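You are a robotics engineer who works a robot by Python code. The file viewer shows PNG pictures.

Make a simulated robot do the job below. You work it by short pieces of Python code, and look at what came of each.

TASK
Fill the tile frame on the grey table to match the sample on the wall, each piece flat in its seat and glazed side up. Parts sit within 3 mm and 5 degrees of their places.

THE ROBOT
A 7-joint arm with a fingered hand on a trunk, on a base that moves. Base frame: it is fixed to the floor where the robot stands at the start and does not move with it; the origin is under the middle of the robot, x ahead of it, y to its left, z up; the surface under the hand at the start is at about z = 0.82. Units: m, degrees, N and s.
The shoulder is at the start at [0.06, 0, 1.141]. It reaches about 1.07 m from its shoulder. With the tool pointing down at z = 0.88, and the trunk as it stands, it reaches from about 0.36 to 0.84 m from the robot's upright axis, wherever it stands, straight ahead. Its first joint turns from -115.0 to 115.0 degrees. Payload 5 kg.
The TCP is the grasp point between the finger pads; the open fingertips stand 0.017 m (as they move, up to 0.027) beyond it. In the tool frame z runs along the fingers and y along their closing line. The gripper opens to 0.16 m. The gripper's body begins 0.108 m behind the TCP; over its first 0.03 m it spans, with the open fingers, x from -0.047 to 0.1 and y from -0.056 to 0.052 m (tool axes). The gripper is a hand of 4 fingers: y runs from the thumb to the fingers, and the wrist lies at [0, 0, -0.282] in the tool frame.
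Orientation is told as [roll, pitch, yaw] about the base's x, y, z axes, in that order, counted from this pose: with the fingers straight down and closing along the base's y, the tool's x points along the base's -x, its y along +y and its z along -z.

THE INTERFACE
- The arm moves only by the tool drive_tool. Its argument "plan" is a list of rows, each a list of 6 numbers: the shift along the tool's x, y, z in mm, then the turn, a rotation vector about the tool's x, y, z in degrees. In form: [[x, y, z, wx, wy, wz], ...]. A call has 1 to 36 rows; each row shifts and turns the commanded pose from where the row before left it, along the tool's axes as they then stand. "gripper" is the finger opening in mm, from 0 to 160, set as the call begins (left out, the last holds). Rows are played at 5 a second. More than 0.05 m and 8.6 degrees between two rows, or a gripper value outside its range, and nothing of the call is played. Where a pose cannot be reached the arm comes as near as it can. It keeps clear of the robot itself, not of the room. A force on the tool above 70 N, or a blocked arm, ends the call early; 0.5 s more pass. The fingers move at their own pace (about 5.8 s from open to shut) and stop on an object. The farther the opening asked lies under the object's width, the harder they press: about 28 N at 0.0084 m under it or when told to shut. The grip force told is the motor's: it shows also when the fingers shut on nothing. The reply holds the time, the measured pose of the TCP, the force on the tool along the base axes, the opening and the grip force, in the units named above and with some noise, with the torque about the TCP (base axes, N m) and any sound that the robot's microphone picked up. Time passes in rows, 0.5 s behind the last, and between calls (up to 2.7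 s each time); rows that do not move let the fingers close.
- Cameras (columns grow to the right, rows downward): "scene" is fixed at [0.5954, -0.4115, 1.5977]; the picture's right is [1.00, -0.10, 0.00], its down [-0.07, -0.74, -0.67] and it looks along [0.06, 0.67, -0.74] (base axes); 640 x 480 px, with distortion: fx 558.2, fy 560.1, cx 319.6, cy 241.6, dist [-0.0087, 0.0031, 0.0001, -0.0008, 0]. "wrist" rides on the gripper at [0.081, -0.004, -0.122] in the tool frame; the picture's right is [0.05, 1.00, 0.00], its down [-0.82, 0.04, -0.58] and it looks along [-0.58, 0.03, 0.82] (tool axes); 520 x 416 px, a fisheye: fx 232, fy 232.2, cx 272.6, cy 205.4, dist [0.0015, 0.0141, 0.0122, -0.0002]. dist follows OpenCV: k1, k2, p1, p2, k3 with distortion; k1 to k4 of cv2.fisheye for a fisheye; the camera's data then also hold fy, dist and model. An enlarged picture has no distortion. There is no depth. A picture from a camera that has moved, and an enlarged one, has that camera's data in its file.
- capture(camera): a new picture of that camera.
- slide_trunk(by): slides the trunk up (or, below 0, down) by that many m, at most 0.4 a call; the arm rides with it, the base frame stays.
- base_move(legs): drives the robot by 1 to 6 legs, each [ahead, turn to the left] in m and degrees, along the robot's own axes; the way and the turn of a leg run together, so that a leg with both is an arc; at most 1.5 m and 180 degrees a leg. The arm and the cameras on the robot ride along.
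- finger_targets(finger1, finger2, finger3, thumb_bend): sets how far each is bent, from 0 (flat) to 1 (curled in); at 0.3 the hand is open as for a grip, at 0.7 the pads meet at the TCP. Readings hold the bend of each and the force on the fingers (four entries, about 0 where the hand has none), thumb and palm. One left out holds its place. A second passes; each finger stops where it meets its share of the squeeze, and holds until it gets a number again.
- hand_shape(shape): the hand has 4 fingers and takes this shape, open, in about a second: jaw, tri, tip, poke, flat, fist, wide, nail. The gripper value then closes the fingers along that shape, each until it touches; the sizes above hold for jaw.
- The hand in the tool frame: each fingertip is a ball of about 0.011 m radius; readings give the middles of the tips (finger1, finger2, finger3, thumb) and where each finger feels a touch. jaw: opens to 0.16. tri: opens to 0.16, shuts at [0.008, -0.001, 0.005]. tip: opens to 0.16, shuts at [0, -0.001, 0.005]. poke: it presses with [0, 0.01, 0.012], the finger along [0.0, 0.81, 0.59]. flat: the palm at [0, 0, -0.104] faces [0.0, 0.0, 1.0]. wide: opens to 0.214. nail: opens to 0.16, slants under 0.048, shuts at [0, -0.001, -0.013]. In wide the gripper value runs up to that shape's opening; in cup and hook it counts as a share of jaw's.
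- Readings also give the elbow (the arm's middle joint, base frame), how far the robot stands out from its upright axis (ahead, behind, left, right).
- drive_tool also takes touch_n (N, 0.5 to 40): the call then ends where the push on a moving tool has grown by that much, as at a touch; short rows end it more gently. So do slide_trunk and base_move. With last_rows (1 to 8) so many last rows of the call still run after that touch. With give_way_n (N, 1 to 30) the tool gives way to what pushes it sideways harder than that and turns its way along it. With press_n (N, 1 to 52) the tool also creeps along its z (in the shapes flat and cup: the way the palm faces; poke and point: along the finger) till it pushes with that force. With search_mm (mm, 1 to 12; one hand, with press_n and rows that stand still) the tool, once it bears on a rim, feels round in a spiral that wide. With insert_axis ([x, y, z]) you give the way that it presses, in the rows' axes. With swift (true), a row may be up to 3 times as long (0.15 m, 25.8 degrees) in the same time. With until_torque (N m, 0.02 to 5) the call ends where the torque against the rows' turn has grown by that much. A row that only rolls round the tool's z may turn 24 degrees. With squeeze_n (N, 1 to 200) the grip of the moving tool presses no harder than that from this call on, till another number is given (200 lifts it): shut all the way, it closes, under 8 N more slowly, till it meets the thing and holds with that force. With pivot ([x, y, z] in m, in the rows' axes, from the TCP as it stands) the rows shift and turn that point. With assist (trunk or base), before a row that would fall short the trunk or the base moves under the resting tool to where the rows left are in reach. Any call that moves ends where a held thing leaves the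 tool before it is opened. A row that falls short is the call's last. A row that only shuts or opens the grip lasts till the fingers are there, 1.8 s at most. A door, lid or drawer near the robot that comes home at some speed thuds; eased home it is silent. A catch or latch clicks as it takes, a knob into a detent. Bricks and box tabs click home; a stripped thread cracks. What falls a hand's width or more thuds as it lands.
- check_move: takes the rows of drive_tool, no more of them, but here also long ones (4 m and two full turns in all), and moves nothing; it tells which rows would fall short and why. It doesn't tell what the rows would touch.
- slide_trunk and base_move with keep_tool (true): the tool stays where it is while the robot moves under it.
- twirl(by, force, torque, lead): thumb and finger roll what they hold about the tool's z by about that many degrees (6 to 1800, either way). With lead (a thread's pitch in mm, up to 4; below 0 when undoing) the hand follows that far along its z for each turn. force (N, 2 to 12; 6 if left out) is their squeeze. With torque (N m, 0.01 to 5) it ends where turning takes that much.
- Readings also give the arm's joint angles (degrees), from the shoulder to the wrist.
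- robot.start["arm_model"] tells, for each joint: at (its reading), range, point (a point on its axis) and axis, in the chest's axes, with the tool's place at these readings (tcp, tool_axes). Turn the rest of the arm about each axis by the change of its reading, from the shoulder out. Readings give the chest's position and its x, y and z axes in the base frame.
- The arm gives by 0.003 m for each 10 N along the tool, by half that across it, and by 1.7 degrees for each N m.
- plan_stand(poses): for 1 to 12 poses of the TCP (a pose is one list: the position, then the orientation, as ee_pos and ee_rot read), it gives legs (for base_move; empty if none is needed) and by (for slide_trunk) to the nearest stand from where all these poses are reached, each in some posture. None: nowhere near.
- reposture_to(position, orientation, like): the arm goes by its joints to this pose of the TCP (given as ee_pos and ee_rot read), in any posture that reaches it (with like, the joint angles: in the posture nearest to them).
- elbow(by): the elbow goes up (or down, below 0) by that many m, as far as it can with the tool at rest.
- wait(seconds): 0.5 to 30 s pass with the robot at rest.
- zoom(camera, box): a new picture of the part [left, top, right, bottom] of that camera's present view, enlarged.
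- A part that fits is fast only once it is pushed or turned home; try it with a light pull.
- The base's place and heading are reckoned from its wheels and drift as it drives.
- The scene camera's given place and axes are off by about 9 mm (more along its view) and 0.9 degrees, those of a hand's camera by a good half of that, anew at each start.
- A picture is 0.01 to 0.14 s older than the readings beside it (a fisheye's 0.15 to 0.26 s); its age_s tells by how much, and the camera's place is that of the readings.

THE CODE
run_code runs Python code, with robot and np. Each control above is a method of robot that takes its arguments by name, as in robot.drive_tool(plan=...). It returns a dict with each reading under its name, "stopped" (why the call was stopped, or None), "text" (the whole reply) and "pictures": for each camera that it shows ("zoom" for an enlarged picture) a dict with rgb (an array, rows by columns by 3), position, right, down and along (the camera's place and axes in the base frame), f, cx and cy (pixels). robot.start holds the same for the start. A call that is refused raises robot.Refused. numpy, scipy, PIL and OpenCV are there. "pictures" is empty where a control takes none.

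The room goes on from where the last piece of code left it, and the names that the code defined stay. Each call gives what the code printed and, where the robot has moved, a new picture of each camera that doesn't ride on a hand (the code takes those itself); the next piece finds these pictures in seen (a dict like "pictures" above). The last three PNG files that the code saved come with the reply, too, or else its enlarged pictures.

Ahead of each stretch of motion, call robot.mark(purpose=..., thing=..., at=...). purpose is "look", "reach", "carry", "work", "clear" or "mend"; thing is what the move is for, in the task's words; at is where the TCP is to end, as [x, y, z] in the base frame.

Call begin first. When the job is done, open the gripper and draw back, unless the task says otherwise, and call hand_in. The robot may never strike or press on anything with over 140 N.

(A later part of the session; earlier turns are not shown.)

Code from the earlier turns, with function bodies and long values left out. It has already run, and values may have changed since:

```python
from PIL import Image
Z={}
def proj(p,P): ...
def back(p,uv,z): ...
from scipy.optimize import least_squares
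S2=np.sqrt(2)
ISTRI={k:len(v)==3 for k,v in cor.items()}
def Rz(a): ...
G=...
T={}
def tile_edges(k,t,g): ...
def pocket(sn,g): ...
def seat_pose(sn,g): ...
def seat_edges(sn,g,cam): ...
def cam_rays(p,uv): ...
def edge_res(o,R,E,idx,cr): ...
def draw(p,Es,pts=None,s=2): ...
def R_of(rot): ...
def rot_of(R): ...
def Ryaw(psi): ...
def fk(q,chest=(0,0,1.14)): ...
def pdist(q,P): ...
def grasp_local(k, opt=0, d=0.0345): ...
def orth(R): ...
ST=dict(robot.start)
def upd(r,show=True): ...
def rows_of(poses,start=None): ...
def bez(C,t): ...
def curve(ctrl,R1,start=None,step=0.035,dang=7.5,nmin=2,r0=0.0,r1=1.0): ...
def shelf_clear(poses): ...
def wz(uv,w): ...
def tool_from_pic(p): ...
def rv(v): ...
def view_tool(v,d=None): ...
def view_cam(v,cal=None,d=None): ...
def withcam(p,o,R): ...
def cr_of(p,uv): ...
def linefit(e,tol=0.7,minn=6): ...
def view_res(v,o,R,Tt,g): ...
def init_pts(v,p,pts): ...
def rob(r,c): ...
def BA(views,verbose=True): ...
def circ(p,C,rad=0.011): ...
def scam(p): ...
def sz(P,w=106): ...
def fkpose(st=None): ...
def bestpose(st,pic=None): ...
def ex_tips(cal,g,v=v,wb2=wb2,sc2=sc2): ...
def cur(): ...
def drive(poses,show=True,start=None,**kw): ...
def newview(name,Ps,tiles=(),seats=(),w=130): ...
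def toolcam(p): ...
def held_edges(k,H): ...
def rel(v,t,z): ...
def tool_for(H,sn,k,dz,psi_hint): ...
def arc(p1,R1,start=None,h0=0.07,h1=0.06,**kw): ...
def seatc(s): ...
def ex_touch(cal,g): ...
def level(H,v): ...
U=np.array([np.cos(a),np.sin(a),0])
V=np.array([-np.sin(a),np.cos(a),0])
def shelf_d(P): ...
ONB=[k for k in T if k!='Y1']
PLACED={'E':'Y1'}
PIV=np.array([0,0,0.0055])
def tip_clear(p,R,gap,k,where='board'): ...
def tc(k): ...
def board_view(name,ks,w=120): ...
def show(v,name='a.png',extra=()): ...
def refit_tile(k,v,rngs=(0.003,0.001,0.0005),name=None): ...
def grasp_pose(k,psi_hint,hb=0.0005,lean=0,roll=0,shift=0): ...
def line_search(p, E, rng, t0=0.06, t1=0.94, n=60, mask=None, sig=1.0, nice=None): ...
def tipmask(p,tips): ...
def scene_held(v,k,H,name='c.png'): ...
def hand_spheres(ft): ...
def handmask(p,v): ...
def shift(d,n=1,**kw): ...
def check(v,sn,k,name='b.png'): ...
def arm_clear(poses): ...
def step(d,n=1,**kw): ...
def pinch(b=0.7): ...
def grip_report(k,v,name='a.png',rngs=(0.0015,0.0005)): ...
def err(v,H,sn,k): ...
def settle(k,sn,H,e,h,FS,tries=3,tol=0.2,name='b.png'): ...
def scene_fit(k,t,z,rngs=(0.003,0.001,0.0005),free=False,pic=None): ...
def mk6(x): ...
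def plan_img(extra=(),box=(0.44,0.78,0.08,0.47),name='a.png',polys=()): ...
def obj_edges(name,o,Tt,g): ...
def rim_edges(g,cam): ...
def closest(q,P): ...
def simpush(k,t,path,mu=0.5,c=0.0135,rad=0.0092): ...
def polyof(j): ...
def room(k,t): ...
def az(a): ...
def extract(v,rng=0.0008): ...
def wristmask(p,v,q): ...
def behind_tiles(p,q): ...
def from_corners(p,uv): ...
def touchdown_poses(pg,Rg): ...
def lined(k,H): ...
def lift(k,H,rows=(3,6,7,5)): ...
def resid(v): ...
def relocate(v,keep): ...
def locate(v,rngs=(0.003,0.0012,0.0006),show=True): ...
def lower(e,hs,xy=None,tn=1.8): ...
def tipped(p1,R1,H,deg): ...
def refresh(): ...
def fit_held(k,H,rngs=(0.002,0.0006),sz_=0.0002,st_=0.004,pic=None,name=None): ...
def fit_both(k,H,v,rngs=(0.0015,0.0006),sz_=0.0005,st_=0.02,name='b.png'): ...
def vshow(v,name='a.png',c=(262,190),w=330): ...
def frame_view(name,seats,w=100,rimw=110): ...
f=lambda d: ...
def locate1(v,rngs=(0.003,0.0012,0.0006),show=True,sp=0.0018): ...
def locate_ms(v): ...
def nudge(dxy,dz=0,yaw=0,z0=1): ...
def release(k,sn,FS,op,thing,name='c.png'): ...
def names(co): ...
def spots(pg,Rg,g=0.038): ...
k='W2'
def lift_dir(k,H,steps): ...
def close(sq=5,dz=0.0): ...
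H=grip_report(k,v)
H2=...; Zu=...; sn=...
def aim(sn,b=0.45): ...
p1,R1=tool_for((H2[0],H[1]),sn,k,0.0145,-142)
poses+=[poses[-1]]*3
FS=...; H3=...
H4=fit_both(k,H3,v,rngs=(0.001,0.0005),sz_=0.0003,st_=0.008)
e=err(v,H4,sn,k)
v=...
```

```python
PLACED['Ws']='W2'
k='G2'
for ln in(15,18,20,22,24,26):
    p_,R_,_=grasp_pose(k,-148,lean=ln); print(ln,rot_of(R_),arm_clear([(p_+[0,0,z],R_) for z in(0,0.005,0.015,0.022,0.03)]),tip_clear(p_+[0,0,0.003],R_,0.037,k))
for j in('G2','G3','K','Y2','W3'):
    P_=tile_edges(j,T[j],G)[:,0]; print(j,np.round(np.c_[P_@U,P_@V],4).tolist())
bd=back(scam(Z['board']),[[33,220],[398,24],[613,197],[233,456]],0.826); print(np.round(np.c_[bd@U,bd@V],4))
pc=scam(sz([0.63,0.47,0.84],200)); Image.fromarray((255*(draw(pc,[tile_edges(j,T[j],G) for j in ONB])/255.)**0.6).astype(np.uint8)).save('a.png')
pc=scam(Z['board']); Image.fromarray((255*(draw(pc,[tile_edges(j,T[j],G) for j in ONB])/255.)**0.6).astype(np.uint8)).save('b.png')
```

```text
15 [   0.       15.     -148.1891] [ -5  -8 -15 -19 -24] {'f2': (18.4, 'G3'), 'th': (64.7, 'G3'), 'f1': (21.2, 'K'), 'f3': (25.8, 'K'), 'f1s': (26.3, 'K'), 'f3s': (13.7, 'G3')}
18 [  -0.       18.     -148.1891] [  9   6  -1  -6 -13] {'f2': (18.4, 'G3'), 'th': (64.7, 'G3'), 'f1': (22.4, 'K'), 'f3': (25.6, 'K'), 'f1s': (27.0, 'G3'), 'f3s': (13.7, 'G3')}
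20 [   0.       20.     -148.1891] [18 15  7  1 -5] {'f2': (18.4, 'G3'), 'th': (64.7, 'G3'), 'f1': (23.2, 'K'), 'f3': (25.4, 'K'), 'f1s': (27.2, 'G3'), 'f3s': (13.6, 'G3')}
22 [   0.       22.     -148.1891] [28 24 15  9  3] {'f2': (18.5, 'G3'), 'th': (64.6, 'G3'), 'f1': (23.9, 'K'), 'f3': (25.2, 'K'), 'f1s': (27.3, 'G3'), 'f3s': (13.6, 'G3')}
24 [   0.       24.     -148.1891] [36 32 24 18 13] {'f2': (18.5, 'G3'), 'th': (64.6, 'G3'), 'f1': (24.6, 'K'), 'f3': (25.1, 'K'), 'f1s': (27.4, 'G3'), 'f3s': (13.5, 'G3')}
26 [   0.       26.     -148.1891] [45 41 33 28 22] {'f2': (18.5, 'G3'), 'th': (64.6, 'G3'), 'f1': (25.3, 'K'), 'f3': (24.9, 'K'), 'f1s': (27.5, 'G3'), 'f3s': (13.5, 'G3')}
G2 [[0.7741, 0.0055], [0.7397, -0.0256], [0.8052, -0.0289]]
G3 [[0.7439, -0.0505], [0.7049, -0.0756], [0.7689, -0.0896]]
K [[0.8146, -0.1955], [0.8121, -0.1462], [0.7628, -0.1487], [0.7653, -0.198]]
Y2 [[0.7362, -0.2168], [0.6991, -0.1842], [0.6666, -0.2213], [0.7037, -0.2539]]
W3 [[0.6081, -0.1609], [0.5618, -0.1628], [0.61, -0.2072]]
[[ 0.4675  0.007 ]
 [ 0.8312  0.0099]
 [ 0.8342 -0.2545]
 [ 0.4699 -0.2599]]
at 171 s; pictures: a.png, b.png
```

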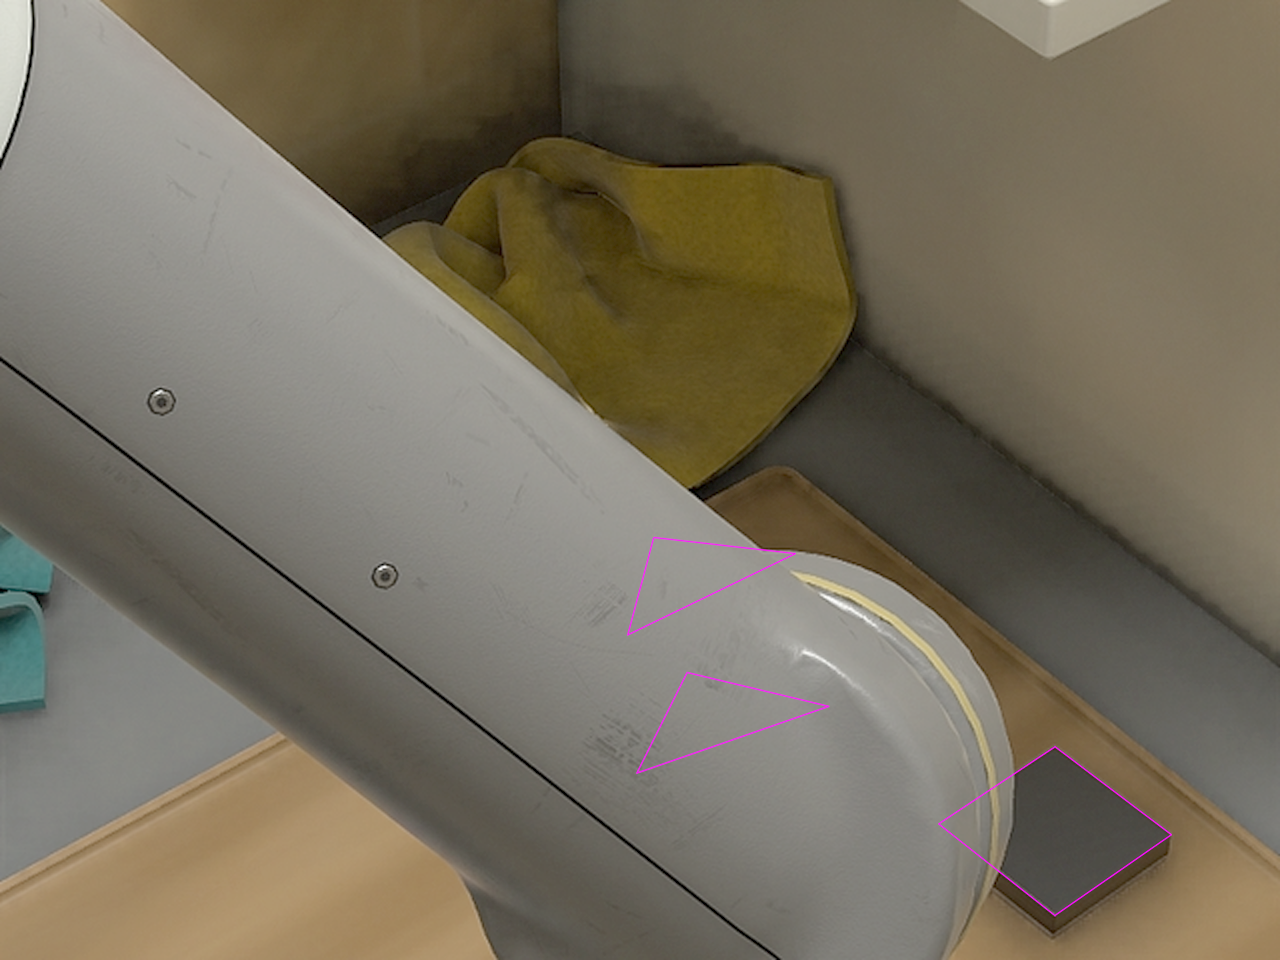

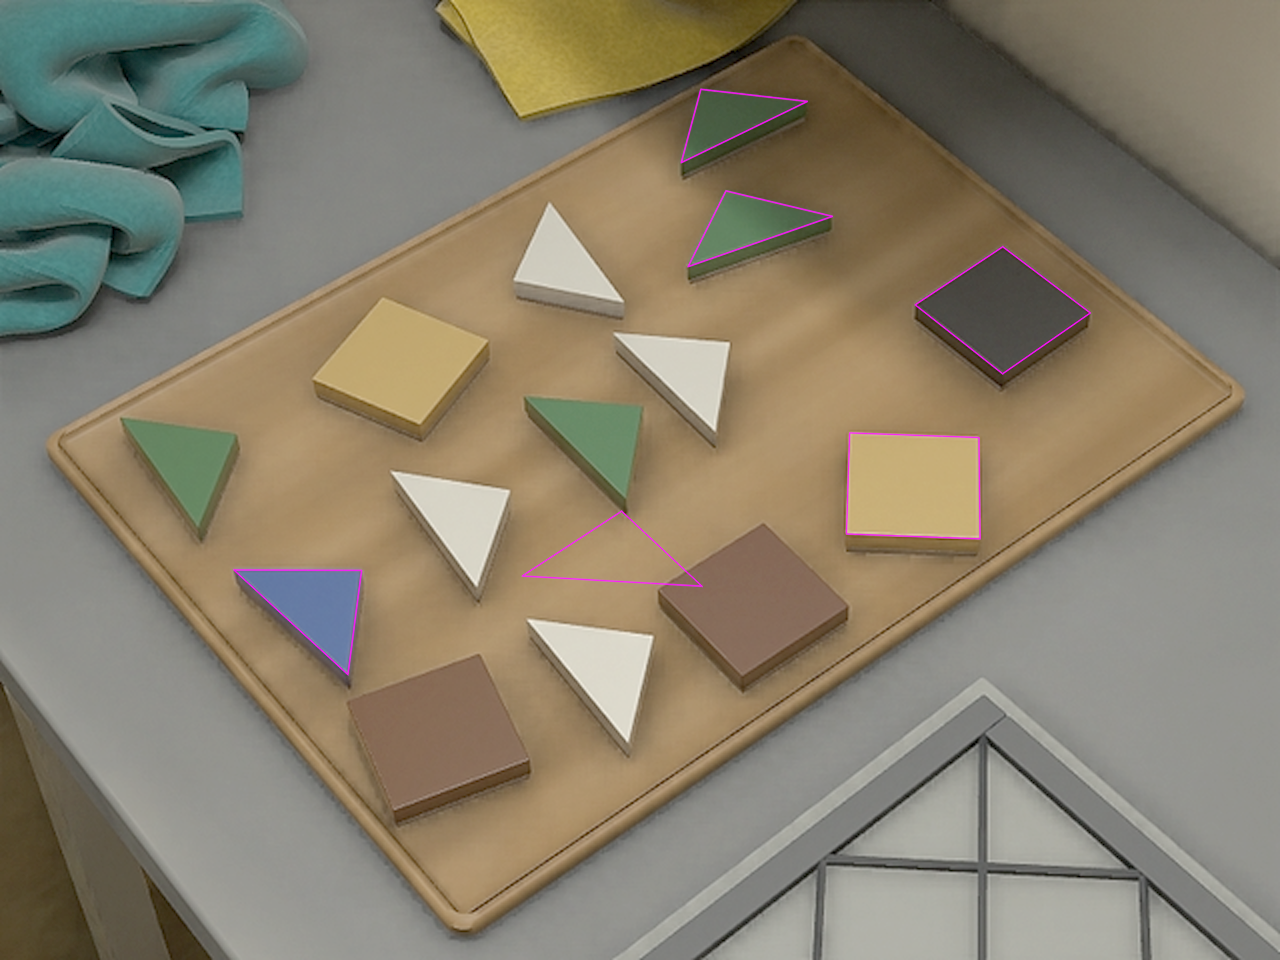

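```python
k='G2'; phv,Rh,gap=grasp_pose(k,-148,lean=24); phv=phv+[0,0,0.018]; pw_=phv-U*0.055+[0,0,0.004]
pa,Ra=cur()
poses=curve([pa+[0,0,0.035],pa+[-0.03,0.03,0.035],pw_-U*0.10+[0,0,0.025],pw_-U*0.04+[0,0,0.005],pw_],Rh,step=0.04,r0=0.1,r1=0.8)
poses+=[poses[-1]]*2
ac=arm_clear(poses); print(np.round([[p@U,p@V,p[2]] for p,R in poses],3).tolist(),ac)
cm=robot.check_move(plan=rows_of(poses+[(phv,Rh)]))['text']; print(cm[:300])
if ac.min()>=20 and cm.startswith('every'):
    robot.mark(purpose='reach',thing='green triangle tile',at=(phv-[0,0,0.015]).tolist())
    r=drive(poses); print(r['elbow'],r['chest position'])
    v=board_view('g2',['G2','G3','K']); show(v)
    refresh()
```

```text
[[0.534, -0.338, 0.88], [0.537, -0.32, 0.889], [0.543, -0.294, 0.892], [0.551, -0.264, 0.894], [0.561, -0.23, 0.894], [0.574, -0.194, 0.893], [0.588, -0.157, 0.891], [0.604, -0.121, 0.888], [0.622, -0.088, 0.885], [0.641, -0.058, 0.881], [0.661, -0.034, 0.877], [0.682, -0.018, 0.872], [0.701, -0.012, 0.868], [0.716, -0.011, 0.866], [0.716, -0.011, 0.866], [0.716, -0.011, 0.866]] [150 138 130 127 128 130 132 131 129 125 111  92  75  63  63  63]
every row is in reach
fingertips at the last pose, as now bent (base frame): [[0.724, 0.339, 0.885], [0.659, 0.408, 0.855], [0.677, 0.312, 0.859], [0.626, 0.458, 0.857]]
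{'t': 174.4, 'stopped': None, 'ee_pos': [0.596, 0.3995, 0.8639], 'ee_rot': [0.2, 23.9, -148.0], 'wrist_force': [-0.6, -0.1, 1.0], 'opening': 0.0361, 'finger_force': 0.0, 'finger forces': [0.1, 0.0, 0.1, 0.0, 0.0, 0.0], 'joint angles': [-49.2, 41.6, -14.8, 101.5, 20.1, 17.6, 71.3]}
[0.258, 0.2117, 1.4008] [-0.0005, -0.0008, 1.1406]
locate g2 18 med 0.102 out 1 [-0.17  0.16 -0.02  1.35  2.84  2.4 ]
Y1 [ 0.7239 -0.0302] 82.6 [0.03 0.04 0.05 0.02 0.02 0.05 0.04 0.03]
    E vs seat [ 0.6  -0.01 -0.09]
G1 [ 0.6295 -0.0068] 37.1 [-0.09 -0.11 -0.12 -0.17 -0.1  -0.08]
    Sw vs seat [ 0.35  0.34 -0.67]
W1 [0.7238 0.066 ] 217.7 [0.04 0.02 0.05 0.03 0.   0.05]
    Nw vs seat [-0.83 -0.69 -0.04]
G4 [ 0.7071 -0.0712] 127.2 [-0.08 -0.11 -0.17 -0.14 -0.1  -0.11]
    Es vs seat [ 0.15 -0.01 -0.49]
B2 [ 0.6707 -0.0239] -7.2 [ 0.02  0.   -0.03 -0.02  0.01  0.01 -0.03 -0.02]
    S vs seat [ 0.63 -0.48  0.04]
B1 [0.7302 0.0233] 172.9 [-0.    0.03 -0.01 -0.01  0.04 -0.   -0.01 -0.01]
    N vs seat [0.15 0.34 0.18]
W4 [ 0.6758 -0.0668] 38.1 [0.06 0.06 0.07 0.08 0.06 0.05]
    Se vs seat [0.26 0.31 0.33]
W2 [0.6334 0.0243] -52.2 [0.03 0.03 0.05 0.05 0.03 0.04]
    Ws vs seat [ 0.26 -0.03  0.06]
at 174 s; pictures: scene, a.png
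```

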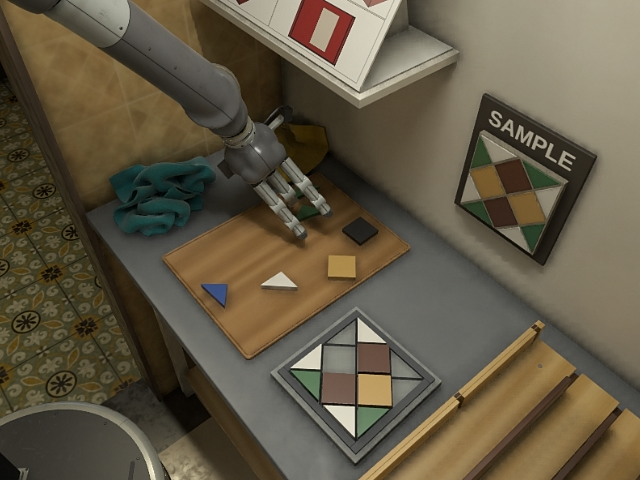

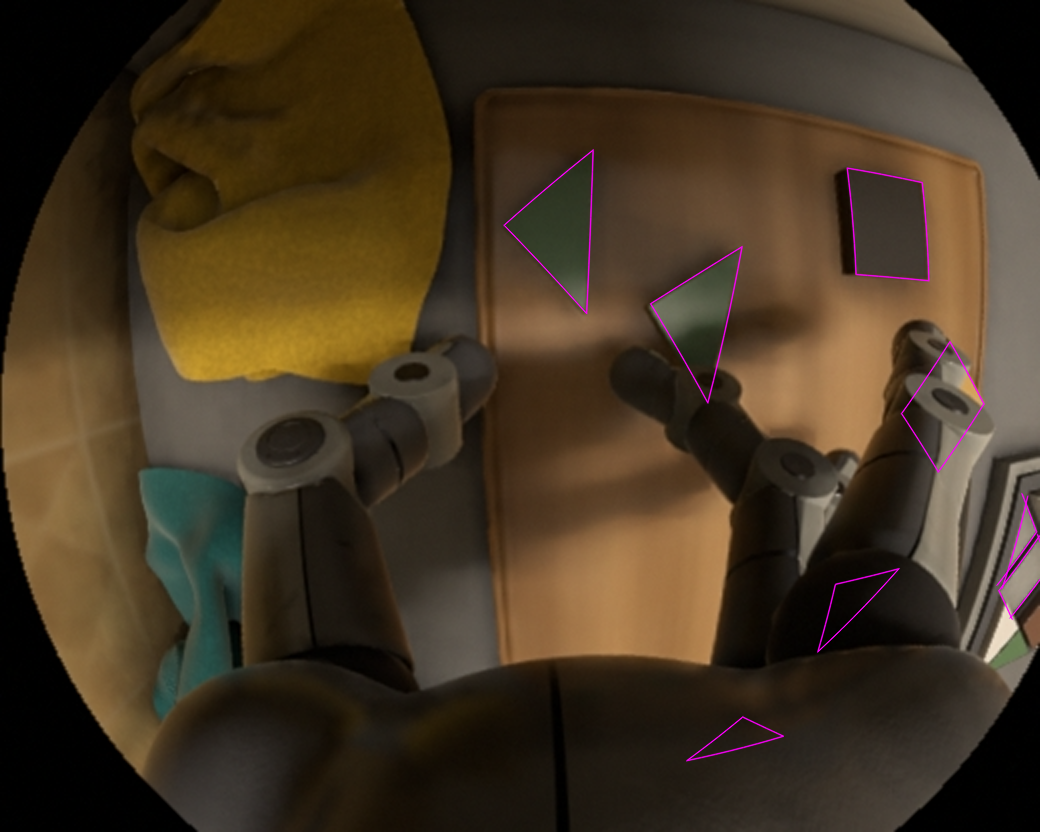

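```python
o,Rc=view_cam(v); fc=withcam(v['full'],o,Rc); pz=withcam(wz(proj(fc,tc('G2'))[0],150),o,Rc)
Es=[tile_edges(j,T[j],G) for j in('G2','G3')]
for vv in(0.008,0.012,0.016,0.020): Es.append([[U*0.76+V*vv+[0,0,0.8275],U*0.785+V*vv+[0,0,0.8275]]])
Image.fromarray((255*(draw(pz,[np.array(E_) for E_ in Es])/255.)**0.6).astype(np.uint8)).save('a.png')
Wc=cur()[0]+cur()[1]@[0,0,-0.282]; d_=np.array(ST['elbow'])-Wc; print(Wc,np.arcsin(d_[2]/np.linalg.norm(d_)))
```

```text
[0.4981 0.3385 1.1227] 0.7974087170922134
at 174 s; pictures: a.png
```

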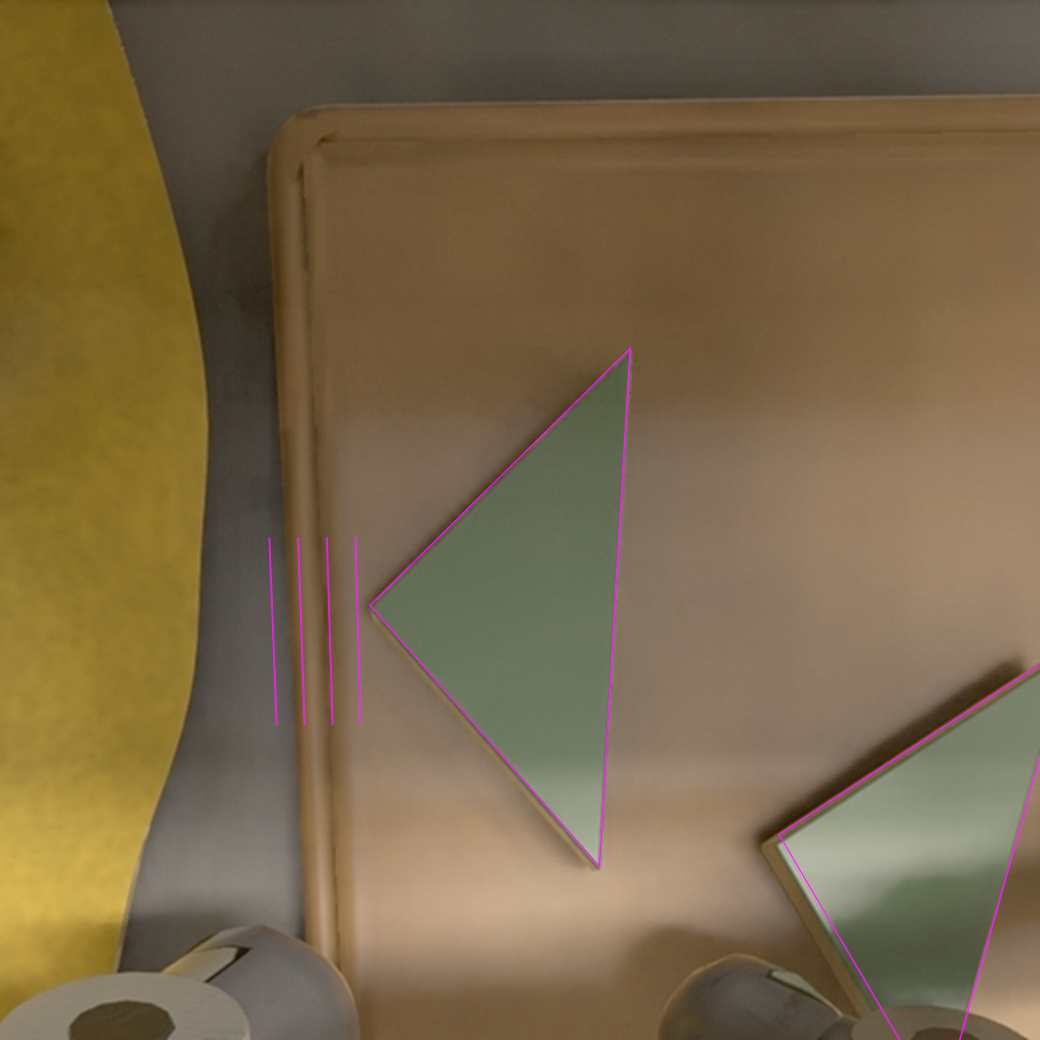

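```python
phv2,Rh2,_=grasp_pose(k,-148,lean=23.5); phv2=phv2+[0,0,0.0165]
poses=curve([phv2-U*0.015+[0,0,0.002],phv2],Rh2,start=view_tool(v),step=0.014); poses+=[poses[-1]]*2; print(arm_clear(poses))
r=drive(poses); print(r.get('touch'))
v=board_view('g2',['G2','G3','K']); print(T['G2']); refit_tile(k,v); print(T['G2']); H=grip_report(k,v); print(lined(k,H),view_tool(v)[0]-phv2,cur()[0]-phv2)
```

```text
[57 49 39 30 24 20 20 20]
{'t': 176.2, 'stopped': None, 'ee_pos': [0.6389, 0.432, 0.8601], 'ee_rot': [-0.1, 23.5, -148.1], 'wrist_force': [0.6, -0.4, -0.3], 'opening': 0.0361, 'finger_force': 0.1, 'finger forces': [0.0, 0.0, 0.1, 0.1, 0.0, 0.1], 'joint angles': [-49.1, 48.3, -16.4, 89.2, 18.1, 25.2, 71.3]}
None
locate g2 10 med 0.062 out 0 [ 0.57 -0.59 -0.89 -0.05  0.26 -5.29]
[0.6431 0.4293 2.126 ]
held G2 step [0.128, 0.144, 0.372] res [ 0.03 -0.03 -0.07  0.07  0.07 -0.07] d mm [-0.08 -0.17  0.  ] deg [-0.01 -0.   -0.85] bias 0.14
[0.6433 0.4293 2.1112]
held G2 step [0.128, 0.143, 0.366] res [ 0.04 -0.03 -0.08  0.08  0.08 -0.07] d mm [-0.03  0.06  0.01] deg [-0.05 -0.01  0.04] bias 0.15
tips in tile axes mm [[-26.1, -0.3, 16.2], [34.1, 1.5, 19.0]]
(np.float64(1.4509128344070943), np.float64(19.019770403491943)) [-0.0006  0.0001 -0.0008] [-0.0012  0.001  -0.0001]
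at 176 s; pictures: scene, a.png
```

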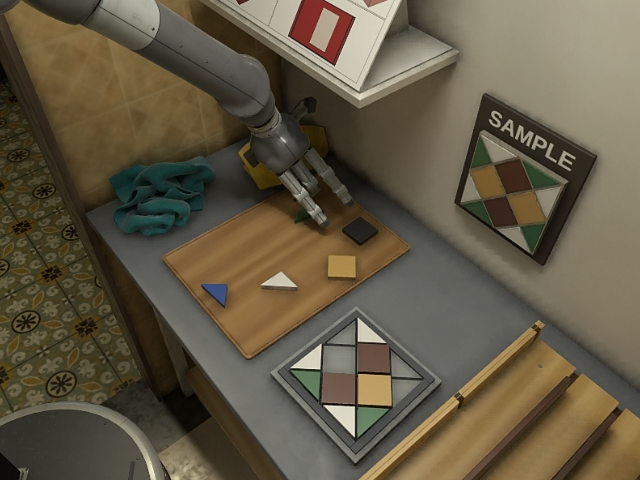

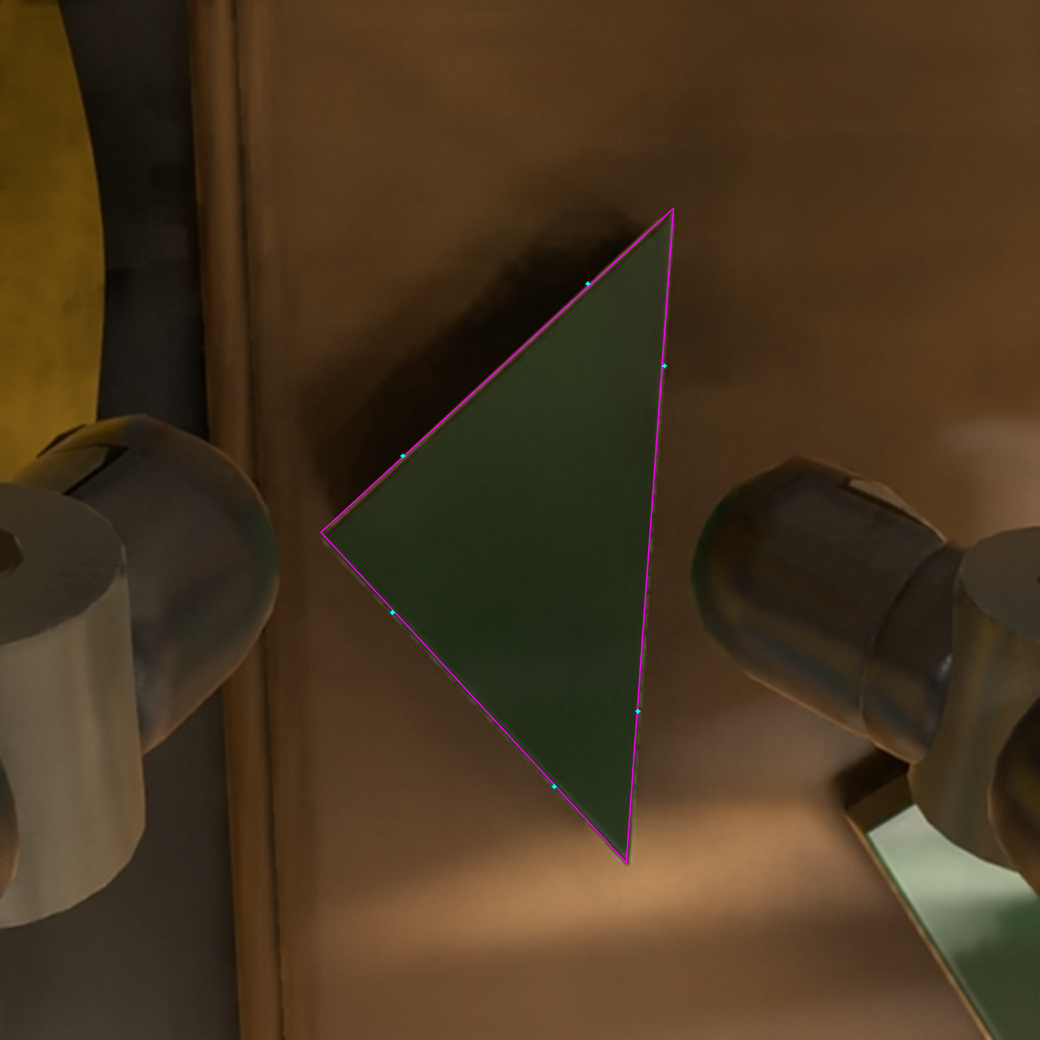

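```python
TF=np.array([0,0.0248,0.0063]); TT=np.array([0,-0.027,0.0035])
def pinch_pose(t,k,psi_hint,lean,elf,elt,shift=0):
    # closed tip centres on the tile's axis, elf/elt mm over its top
    if ISTRI[k]: c=np.array([G['r']*(S2-1)/2,0]); per=180
    else: c=np.zeros(2); per=90
    psi=np.degrees(t[2])-90; psi=psi_hint+(psi-psi_hint+per/2)%per-per/2; c=np.r_[Rz(t[2])[:2,:2]@c+t[:2],G['zt']]
    tf,tt=(TF,TT) if ISTRI[k] else (np.array([0,0.0333,0.0063]),np.array([0,-0.0355,0.004]))
    Rb=Ryaw(psi); mk=lambda x:(c+x[:3],Rb@rv([0,0,x[3]])@rv([x[4],0,0])@rv([0,np.radians(lean),0]))
    def f(x):
        p,R=mk(x); a=p+R@tf-c; b=p+R@tt-c; m=p+R@PIV-c
        return np.array([a@Rb[:,0],b@Rb[:,0],a[2]-elf/1000,b[2]-elt/1000,m@Rb[:,1]-shift/1000])*1000
    return mk(least_squares(f,np.zeros(5),x_scale=1e-2).x)
poses=[]
for dz,ln in((9,22.7),(5,21.8),(2.8,21.3),(1.6,21),(0.8,21),(0,21)):
    poses.append(pinch_pose(T[k],k,-148,ln,3.2+dz,5.4+dz,shift=-0.5))
pg,Rg=poses[-1]; poses+=[poses[-1]]*2; print(arm_clear(poses),rot_of(Rg))
r=drive(poses,start=view_tool(v),touch_n=2); print(r.get('touch'))
v=board_view('g2',['G2','G3','K']); H=grip_report(k,v); print(lined(k,H),view_tool(v)[0]-pg,cur()[0]-pg)
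```

```text
[21 21 21 20 21 21 21 21] [   0.4904   20.9993 -149.971 ]
{'t': 177.9, 'stopped': None, 'ee_pos': [0.6415, 0.4324, 0.8481], 'ee_rot': [0.7, 21.3, -150.0], 'wrist_force': [0.0, -0.6, 0.0], 'opening': 0.0361, 'finger_force': 0.0, 'finger forces': [0.0, 0.1, 0.0, 0.1, 0.0, 0.0], 'joint angles': [-51.1, 51.0, -19.1, 86.3, 17.0, 28.8, 74.0]}
None
locate g2 14 med 0.086 out 2 [-0.12 -0.41 -1.06 -0.46 -0.22  1.91]
held G2 step [0.134, 0.164, 0.332] res [ 0.04 -0.03 -0.06  0.07  0.06 -0.05] d mm [-0.25  0.04  0.02] deg [-0.05 -0.02  0.47] bias 0.22
tips in tile axes mm [[-26.0, -0.4, 3.4], [34.3, -1.0, 5.5]]
(np.float64(-1.0191963601247302), np.float64(5.477906852811607)) [0.0004 0.0001 0.0006] [0.0003 0.0006 0.0017]
at 178 s; pictures: scene, a.png
```

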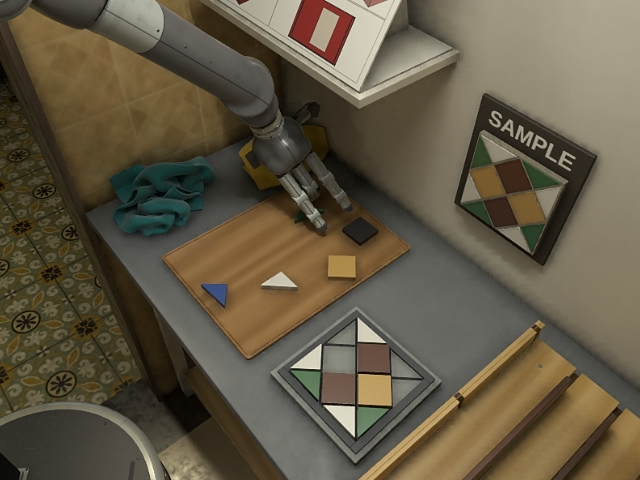

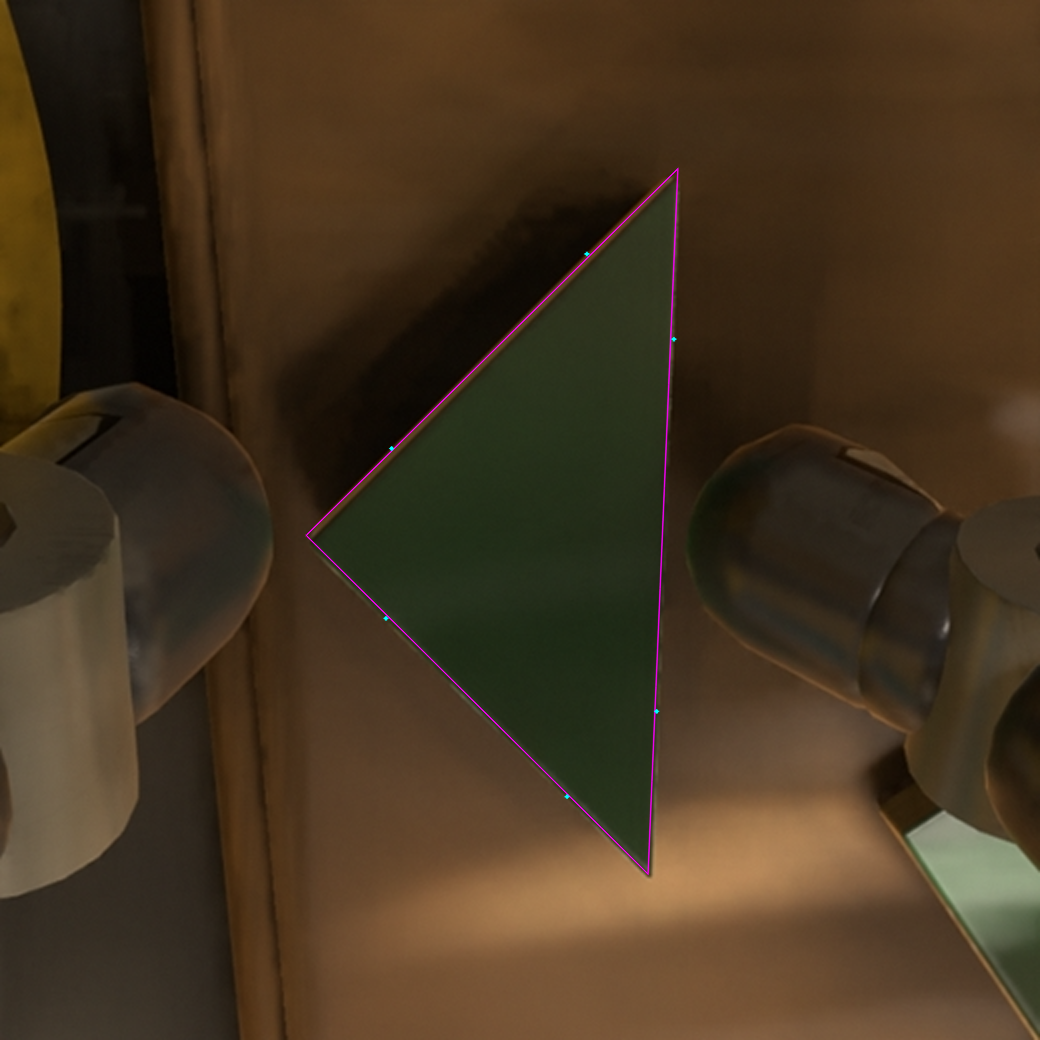

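```python
close(sq=3); H,_=fit_held(k,H,name='a.png',rngs=(0.0015,0.0005)); print(lined(k,H))
print(cur()[0]@U,cur()[0]@V)
```

```text
{'t': 179.0, 'stopped': None, 'ee_pos': [0.6415, 0.4323, 0.8481], 'ee_rot': [0.7, 21.3, -150.0], 'wrist_force': [0.5, 0.2, 0.0], 'opening': 0.0277, 'finger_force': 2.8, 'finger forces': [0.0, 2.9, 0.1, 0.1, 2.7, 0.0], 'joint angles': [-51.1, 51.0, -19.1, 86.3, 17.0, 28.8, 73.9]}
[0.09, 0.63, 0.07, 0.63] [[0.0297, 0.1135, -0.0058], [-0.0006, 0.0236, 0.0057], [-0.03, 0.1178, -0.0103], [0.0002, -0.0265, 0.0036]] [None, [-0.0012, 0.0142, 0.0083], None, [-0.0026, -0.0182, 0.0092]] [-0.01, -0.02, 0.12]
held G2 step [0.139, 0.168, 0.359] res [ 0.04 -0.03 -0.05  0.06  0.05 -0.04] d mm [1.67 0.16 0.02] deg [-0.04 -0.02  0.46] bias 0.21
(np.float64(-1.1419882816879654), np.float64(5.864629915487871))
0.7723236953887559 -0.009939015130239431
at 179 s; pictures: scene, a.png
```

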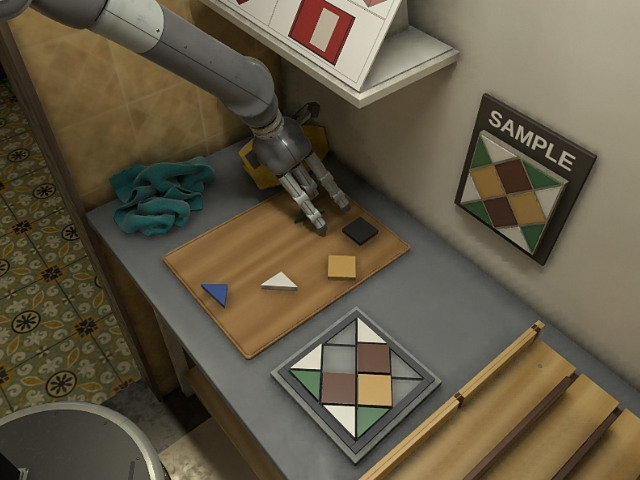

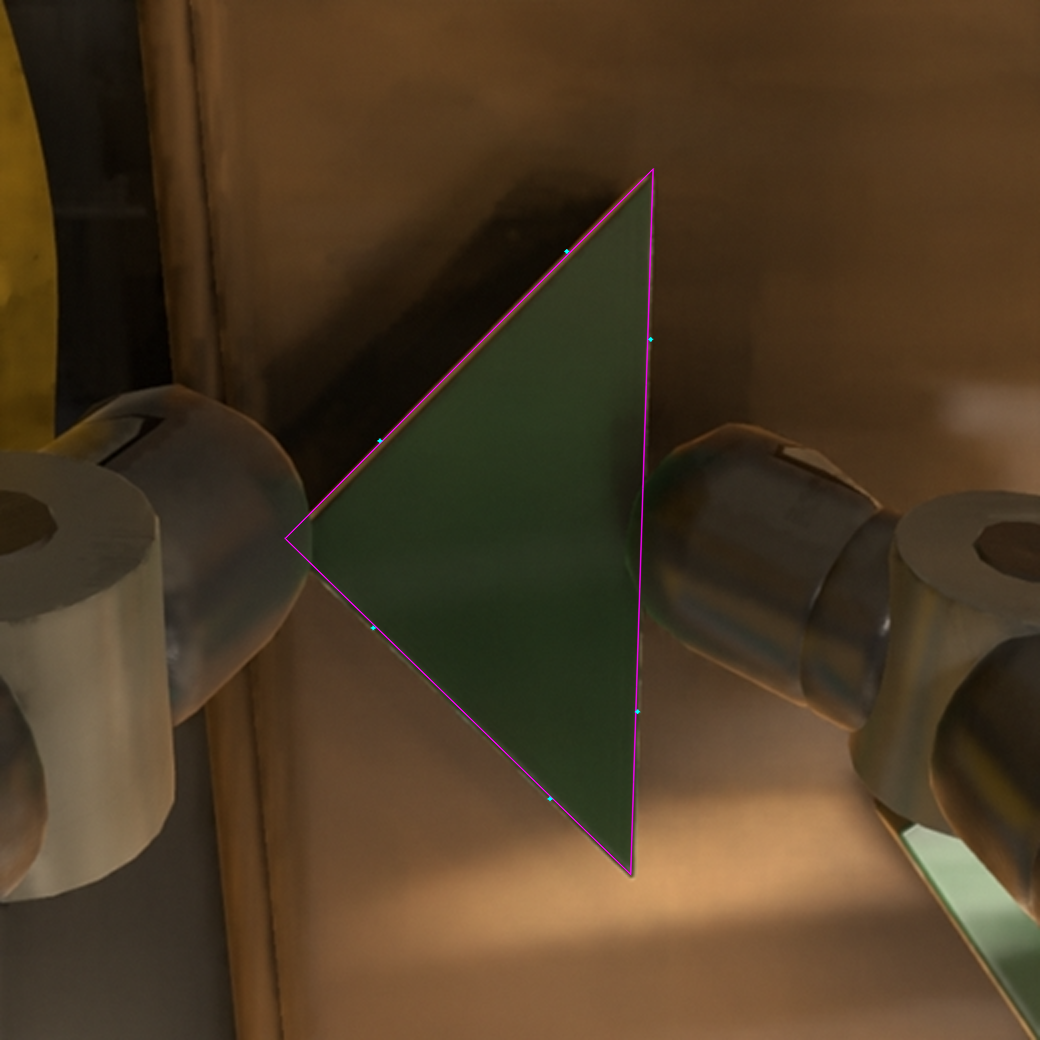

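```python
sn='Ne'; p1,R1=tool_for(H,sn,k,0.0135,-52); print(p1,rot_of(R1))
robot.mark(purpose='carry',thing='green triangle tile',at=p1.tolist())
steps=[-U*1+Zu*2,-U*3+Zu*2.5,-U*7+Zu*1.5+V*0.5,-U*12+V*0.5,-U*15,-U*14,-U*10-V*2,-U*5-V*2]
print(arm_clear([(cur()[0]+d/1000,cur()[1]) for d in np.cumsum(steps,0)]))
H2,ok=lift_dir(k,H,steps); print(ok,lined(k,H2),ST['fingertips'])
```

```text
[0.7702 0.0047 0.8699] [  0.6189  21.3246 -54.0877]
[21 20 23 30 41 52 61 65]
{'t': 180.6, 'stopped': 'stopped in row 7: the held thing left the tool; the commanded pose is now the measured one', 'ee_pos': [0.5963, 0.4032, 0.8528], 'ee_rot': [0.5, 21.5, -149.9], 'wrist_force': [-0.4, 0.1, -0.4], 'opening': 0.0127, 'finger_force': 0.0, 'finger forces': [0.1, 0.0, 0.1, 0.0, 0.0, 0.0], 'joint angles': [-52.2, 44.5, -18.0, 98.3, 19.2, 21.9, 74.0]}
[0.05, 0.68, 0.03, 0.66] None
held G2 step [0.004, 0.005, 0.012] res [ 0.   -0.   -0.1   0.09  0.16 -0.16] d mm [ 0.06 -0.03  0.  ] deg [-0.27 -0.14 -0.69] bias 0.08
False (np.float64(-0.6533635283250119), np.float64(5.865229453458621)) [[0.0298, 0.119, -0.0098], [-0.0003, 0.0152, 0.0055], [-0.0298, 0.1234, -0.0147], [-0.0006, -0.0202, 0.0036]]
at 181 s; pictures: scene, b.png
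```

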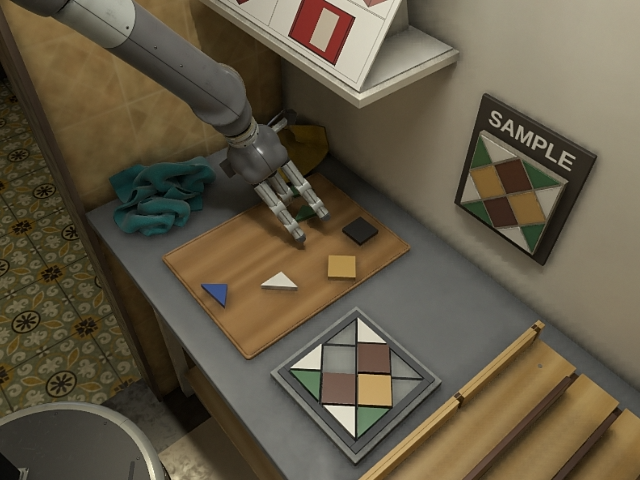

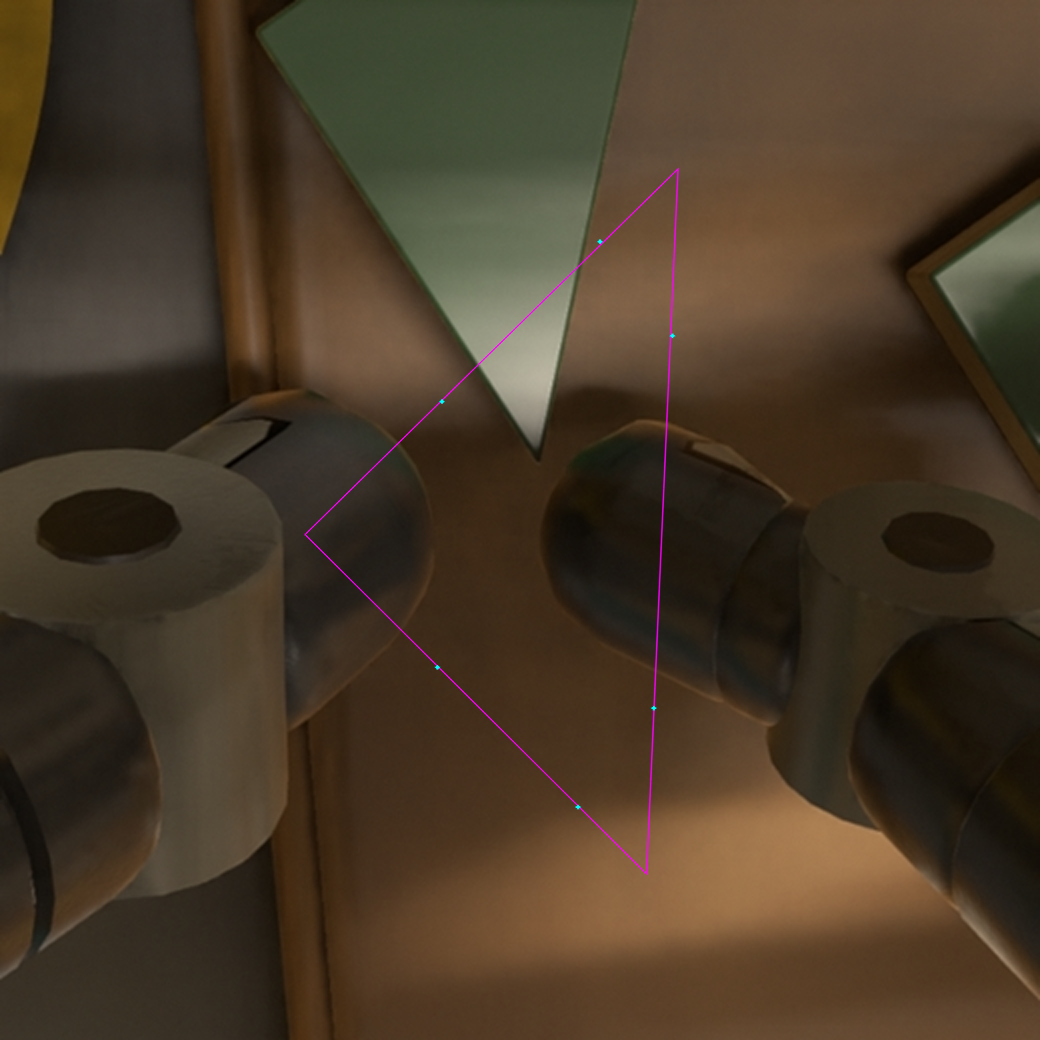

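```python
upd(robot.wait(seconds=0.5))
v=board_view('g2',['G3','K']); o,Rc=view_cam(v); fc=withcam(v['full'],o,Rc); pz=withcam(wz(proj(fc,tc('G2'))[0]+[25,25],190),o,Rc)
Es=[tile_edges(j,T[j],G) for j in('G2','G3')]
for vv in(0.012,0.017): Es.append([[U*0.70+V*vv+[0,0,0.8275],U*0.785+V*vv+[0,0,0.8275]]])
Image.fromarray((255*(draw(pz,[np.array(E_) for E_ in Es])/255.)**0.6).astype(np.uint8)).save('a.png'); print(ST['fingertips'],cur()[0]@U,cur()[0]@V)
```

```text
{'t': 181.4, 'stopped': None, 'ee_pos': [0.5963, 0.4033, 0.8528], 'ee_rot': [0.6, 21.4, -150.1], 'wrist_force': [-0.2, -0.4, -0.4], 'opening': 0.0, 'finger_force': 3.1, 'finger forces': [0.1, 0.1, 0.0, 0.0, 0.1, 0.1], 'joint angles': [-52.3, 44.5, -18.1, 98.2, 19.0, 22.2, 74.0]}
locate g2 12 med 0.119 out 0 [ 0.94 -0.77 -1.09  0.1   1.07 -1.57]
[[0.0294, 0.1207, -0.0113], [-0.0006, 0.0088, 0.0071], [-0.0306, 0.1243, -0.016], [0.0, -0.0118, 0.0042]] 0.7192308009876881 -0.007522860670092028
at 181 s; pictures: scene, a.png
```

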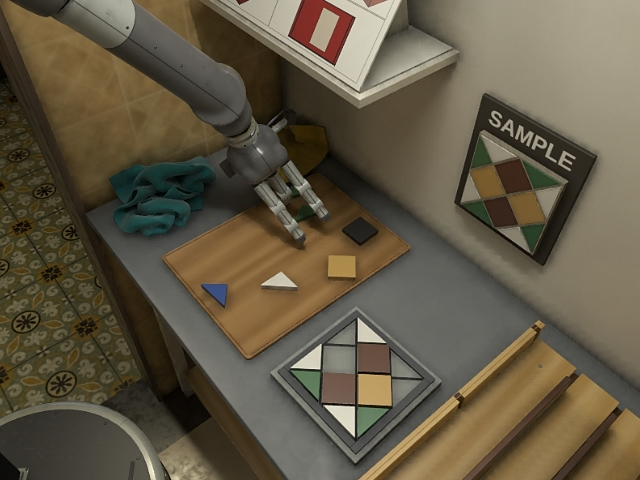

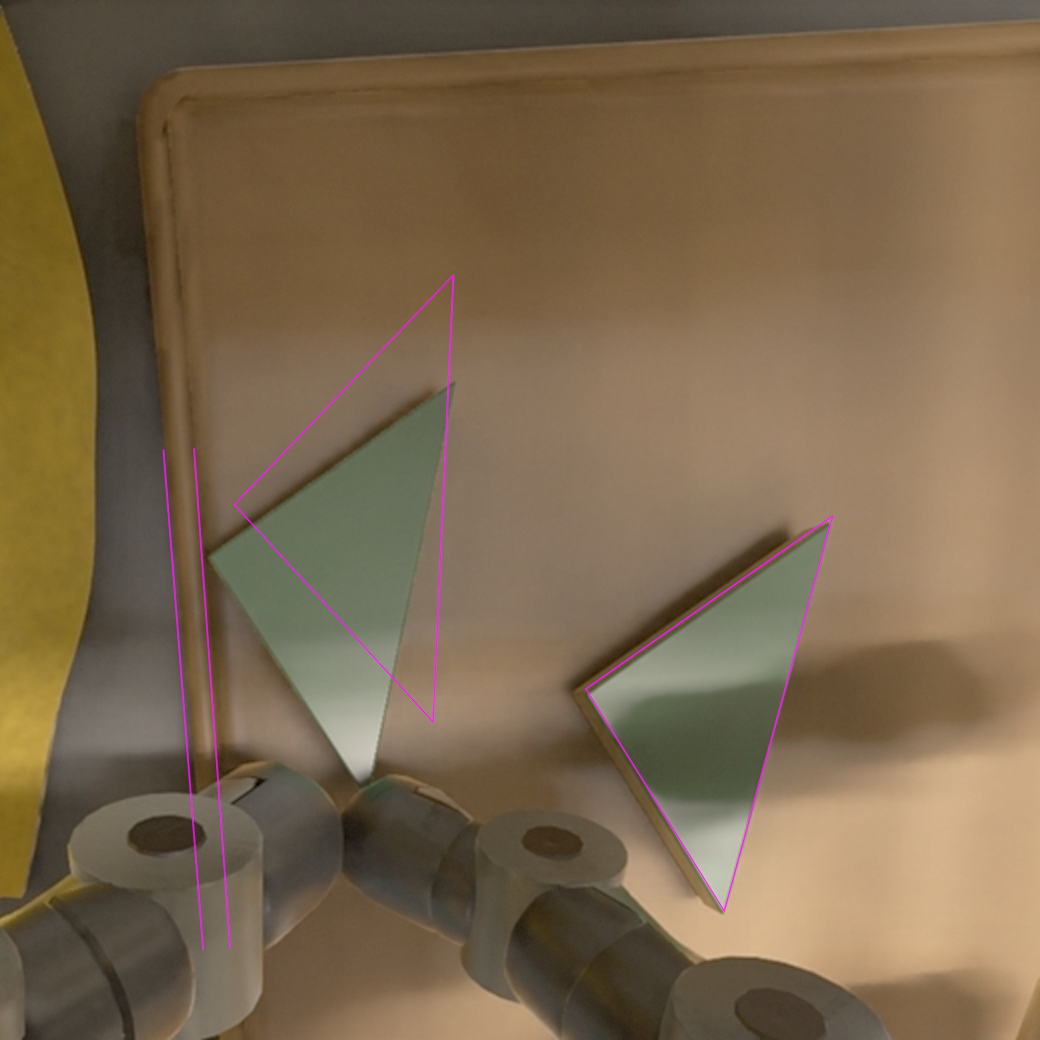

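```python
T[k]=from_corners(pz,np.array([[207,556],[455,382],[370,795]])/2); print(T[k],np.degrees(T[k][2]))
refit_tile(k,v,rngs=(0.001,0.0005),name='b.png'); print(T[k],np.degrees(T[k][2])); P_=tile_edges(k,T[k],G)[:,0]; print(np.round(np.c_[P_@U,P_@V],4).tolist())
phv,Rh=pinch_pose(T[k],k,-159,22,16,17); pa,Ra=view_tool(v)
poses=curve([pa+[0,0,0.012],phv-U*0.02+[0,0,0.003],phv],Rh,start=(pa,Ra),step=0.009); poses+=[poses[-1]]*3; print(arm_clear(poses),rot_of(Rh),np.round([[p@U,p[2]] for p,R in poses],4).tolist())
if arm_clear(poses).min()>=14:
    robot.mark(purpose='mend',thing='green triangle tile',at=(phv-[0,0,0.013]).tolist())
    r=drive(poses,start=(pa,Ra),gripper=38); print(r.get('touch'))
    v=board_view('g2',['G2','G3','K']); refit_tile(k,v); print(T[k]); H=grip_report(k,v); print(lined(k,H),view_tool(v)[0]-phv,cur()[0]-phv)
```

```text
[0.6315 0.4273 1.9382] 111.04992469381823
held G2 step [0.199, 0.134, 0.227] res [ 0.16 -0.17 -0.12  0.1  -0.01 -0.  ] d mm [ 0.18 -0.05 -0.01] deg [-0.01 -0.   -0.38] bias -0.07
[0.6315 0.4275 1.9316] 110.67359079324721
[[0.7672, 0.0101], [0.7274, -0.0138], [0.791, -0.0297]]
[50 44 37 30 24 20 18 18 18 18] [   1.9028   21.989  -159.7725] [[0.7209, 0.8558], [0.7261, 0.8594], [0.7341, 0.8606], [0.7429, 0.8604], [0.751, 0.8595], [0.7575, 0.8586], [0.7615, 0.858], [0.7615, 0.858], [0.7615, 0.858], [0.7615, 0.858]]
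{'t': 183.6, 'stopped': None, 'ee_pos': [0.6282, 0.4316, 0.859], 'ee_rot': [1.9, 22.4, -159.7], 'wrist_force': [0.5, -0.5, 0.1], 'opening': 0.0393, 'finger_force': 0.0, 'finger forces': [0.0, 0.0, 0.1, 0.1, 0.1, 0.1], 'joint angles': [-60.6, 51.2, -28.6, 88.5, 18.0, 29.9, 86.7]}
None
locate g2 16 med 0.031 out 0 [ 0.35 -0.92 -1.01 -0.74 -1.21  1.15]
held G2 step [0.133, 0.154, 0.317] res [ 0.12 -0.11 -0.1   0.11  0.04 -0.03] d mm [-0.1   0.08  0.  ] deg [-0.03 -0.01 -0.05] bias 0.16
[0.6315 0.4273 1.9308]
held G2 step [0.133, 0.153, 0.323] res [ 0.13 -0.13 -0.11  0.12  0.04 -0.03] d mm [ 0.01 -0.01  0.01] deg [-0.12 -0.04 -0.04] bias 0.15
tips in tile axes mm [[-26.1, 1.2, 16.1], [35.0, 1.0, 16.2]]
(np.float64(0.9815887976634776), np.float64(16.171023869744335)) [-0.0012 -0.0004 -0.0002] [-0.0017  0.0006  0.0007]
at 184 s; pictures: scene, b.png, a.png
```

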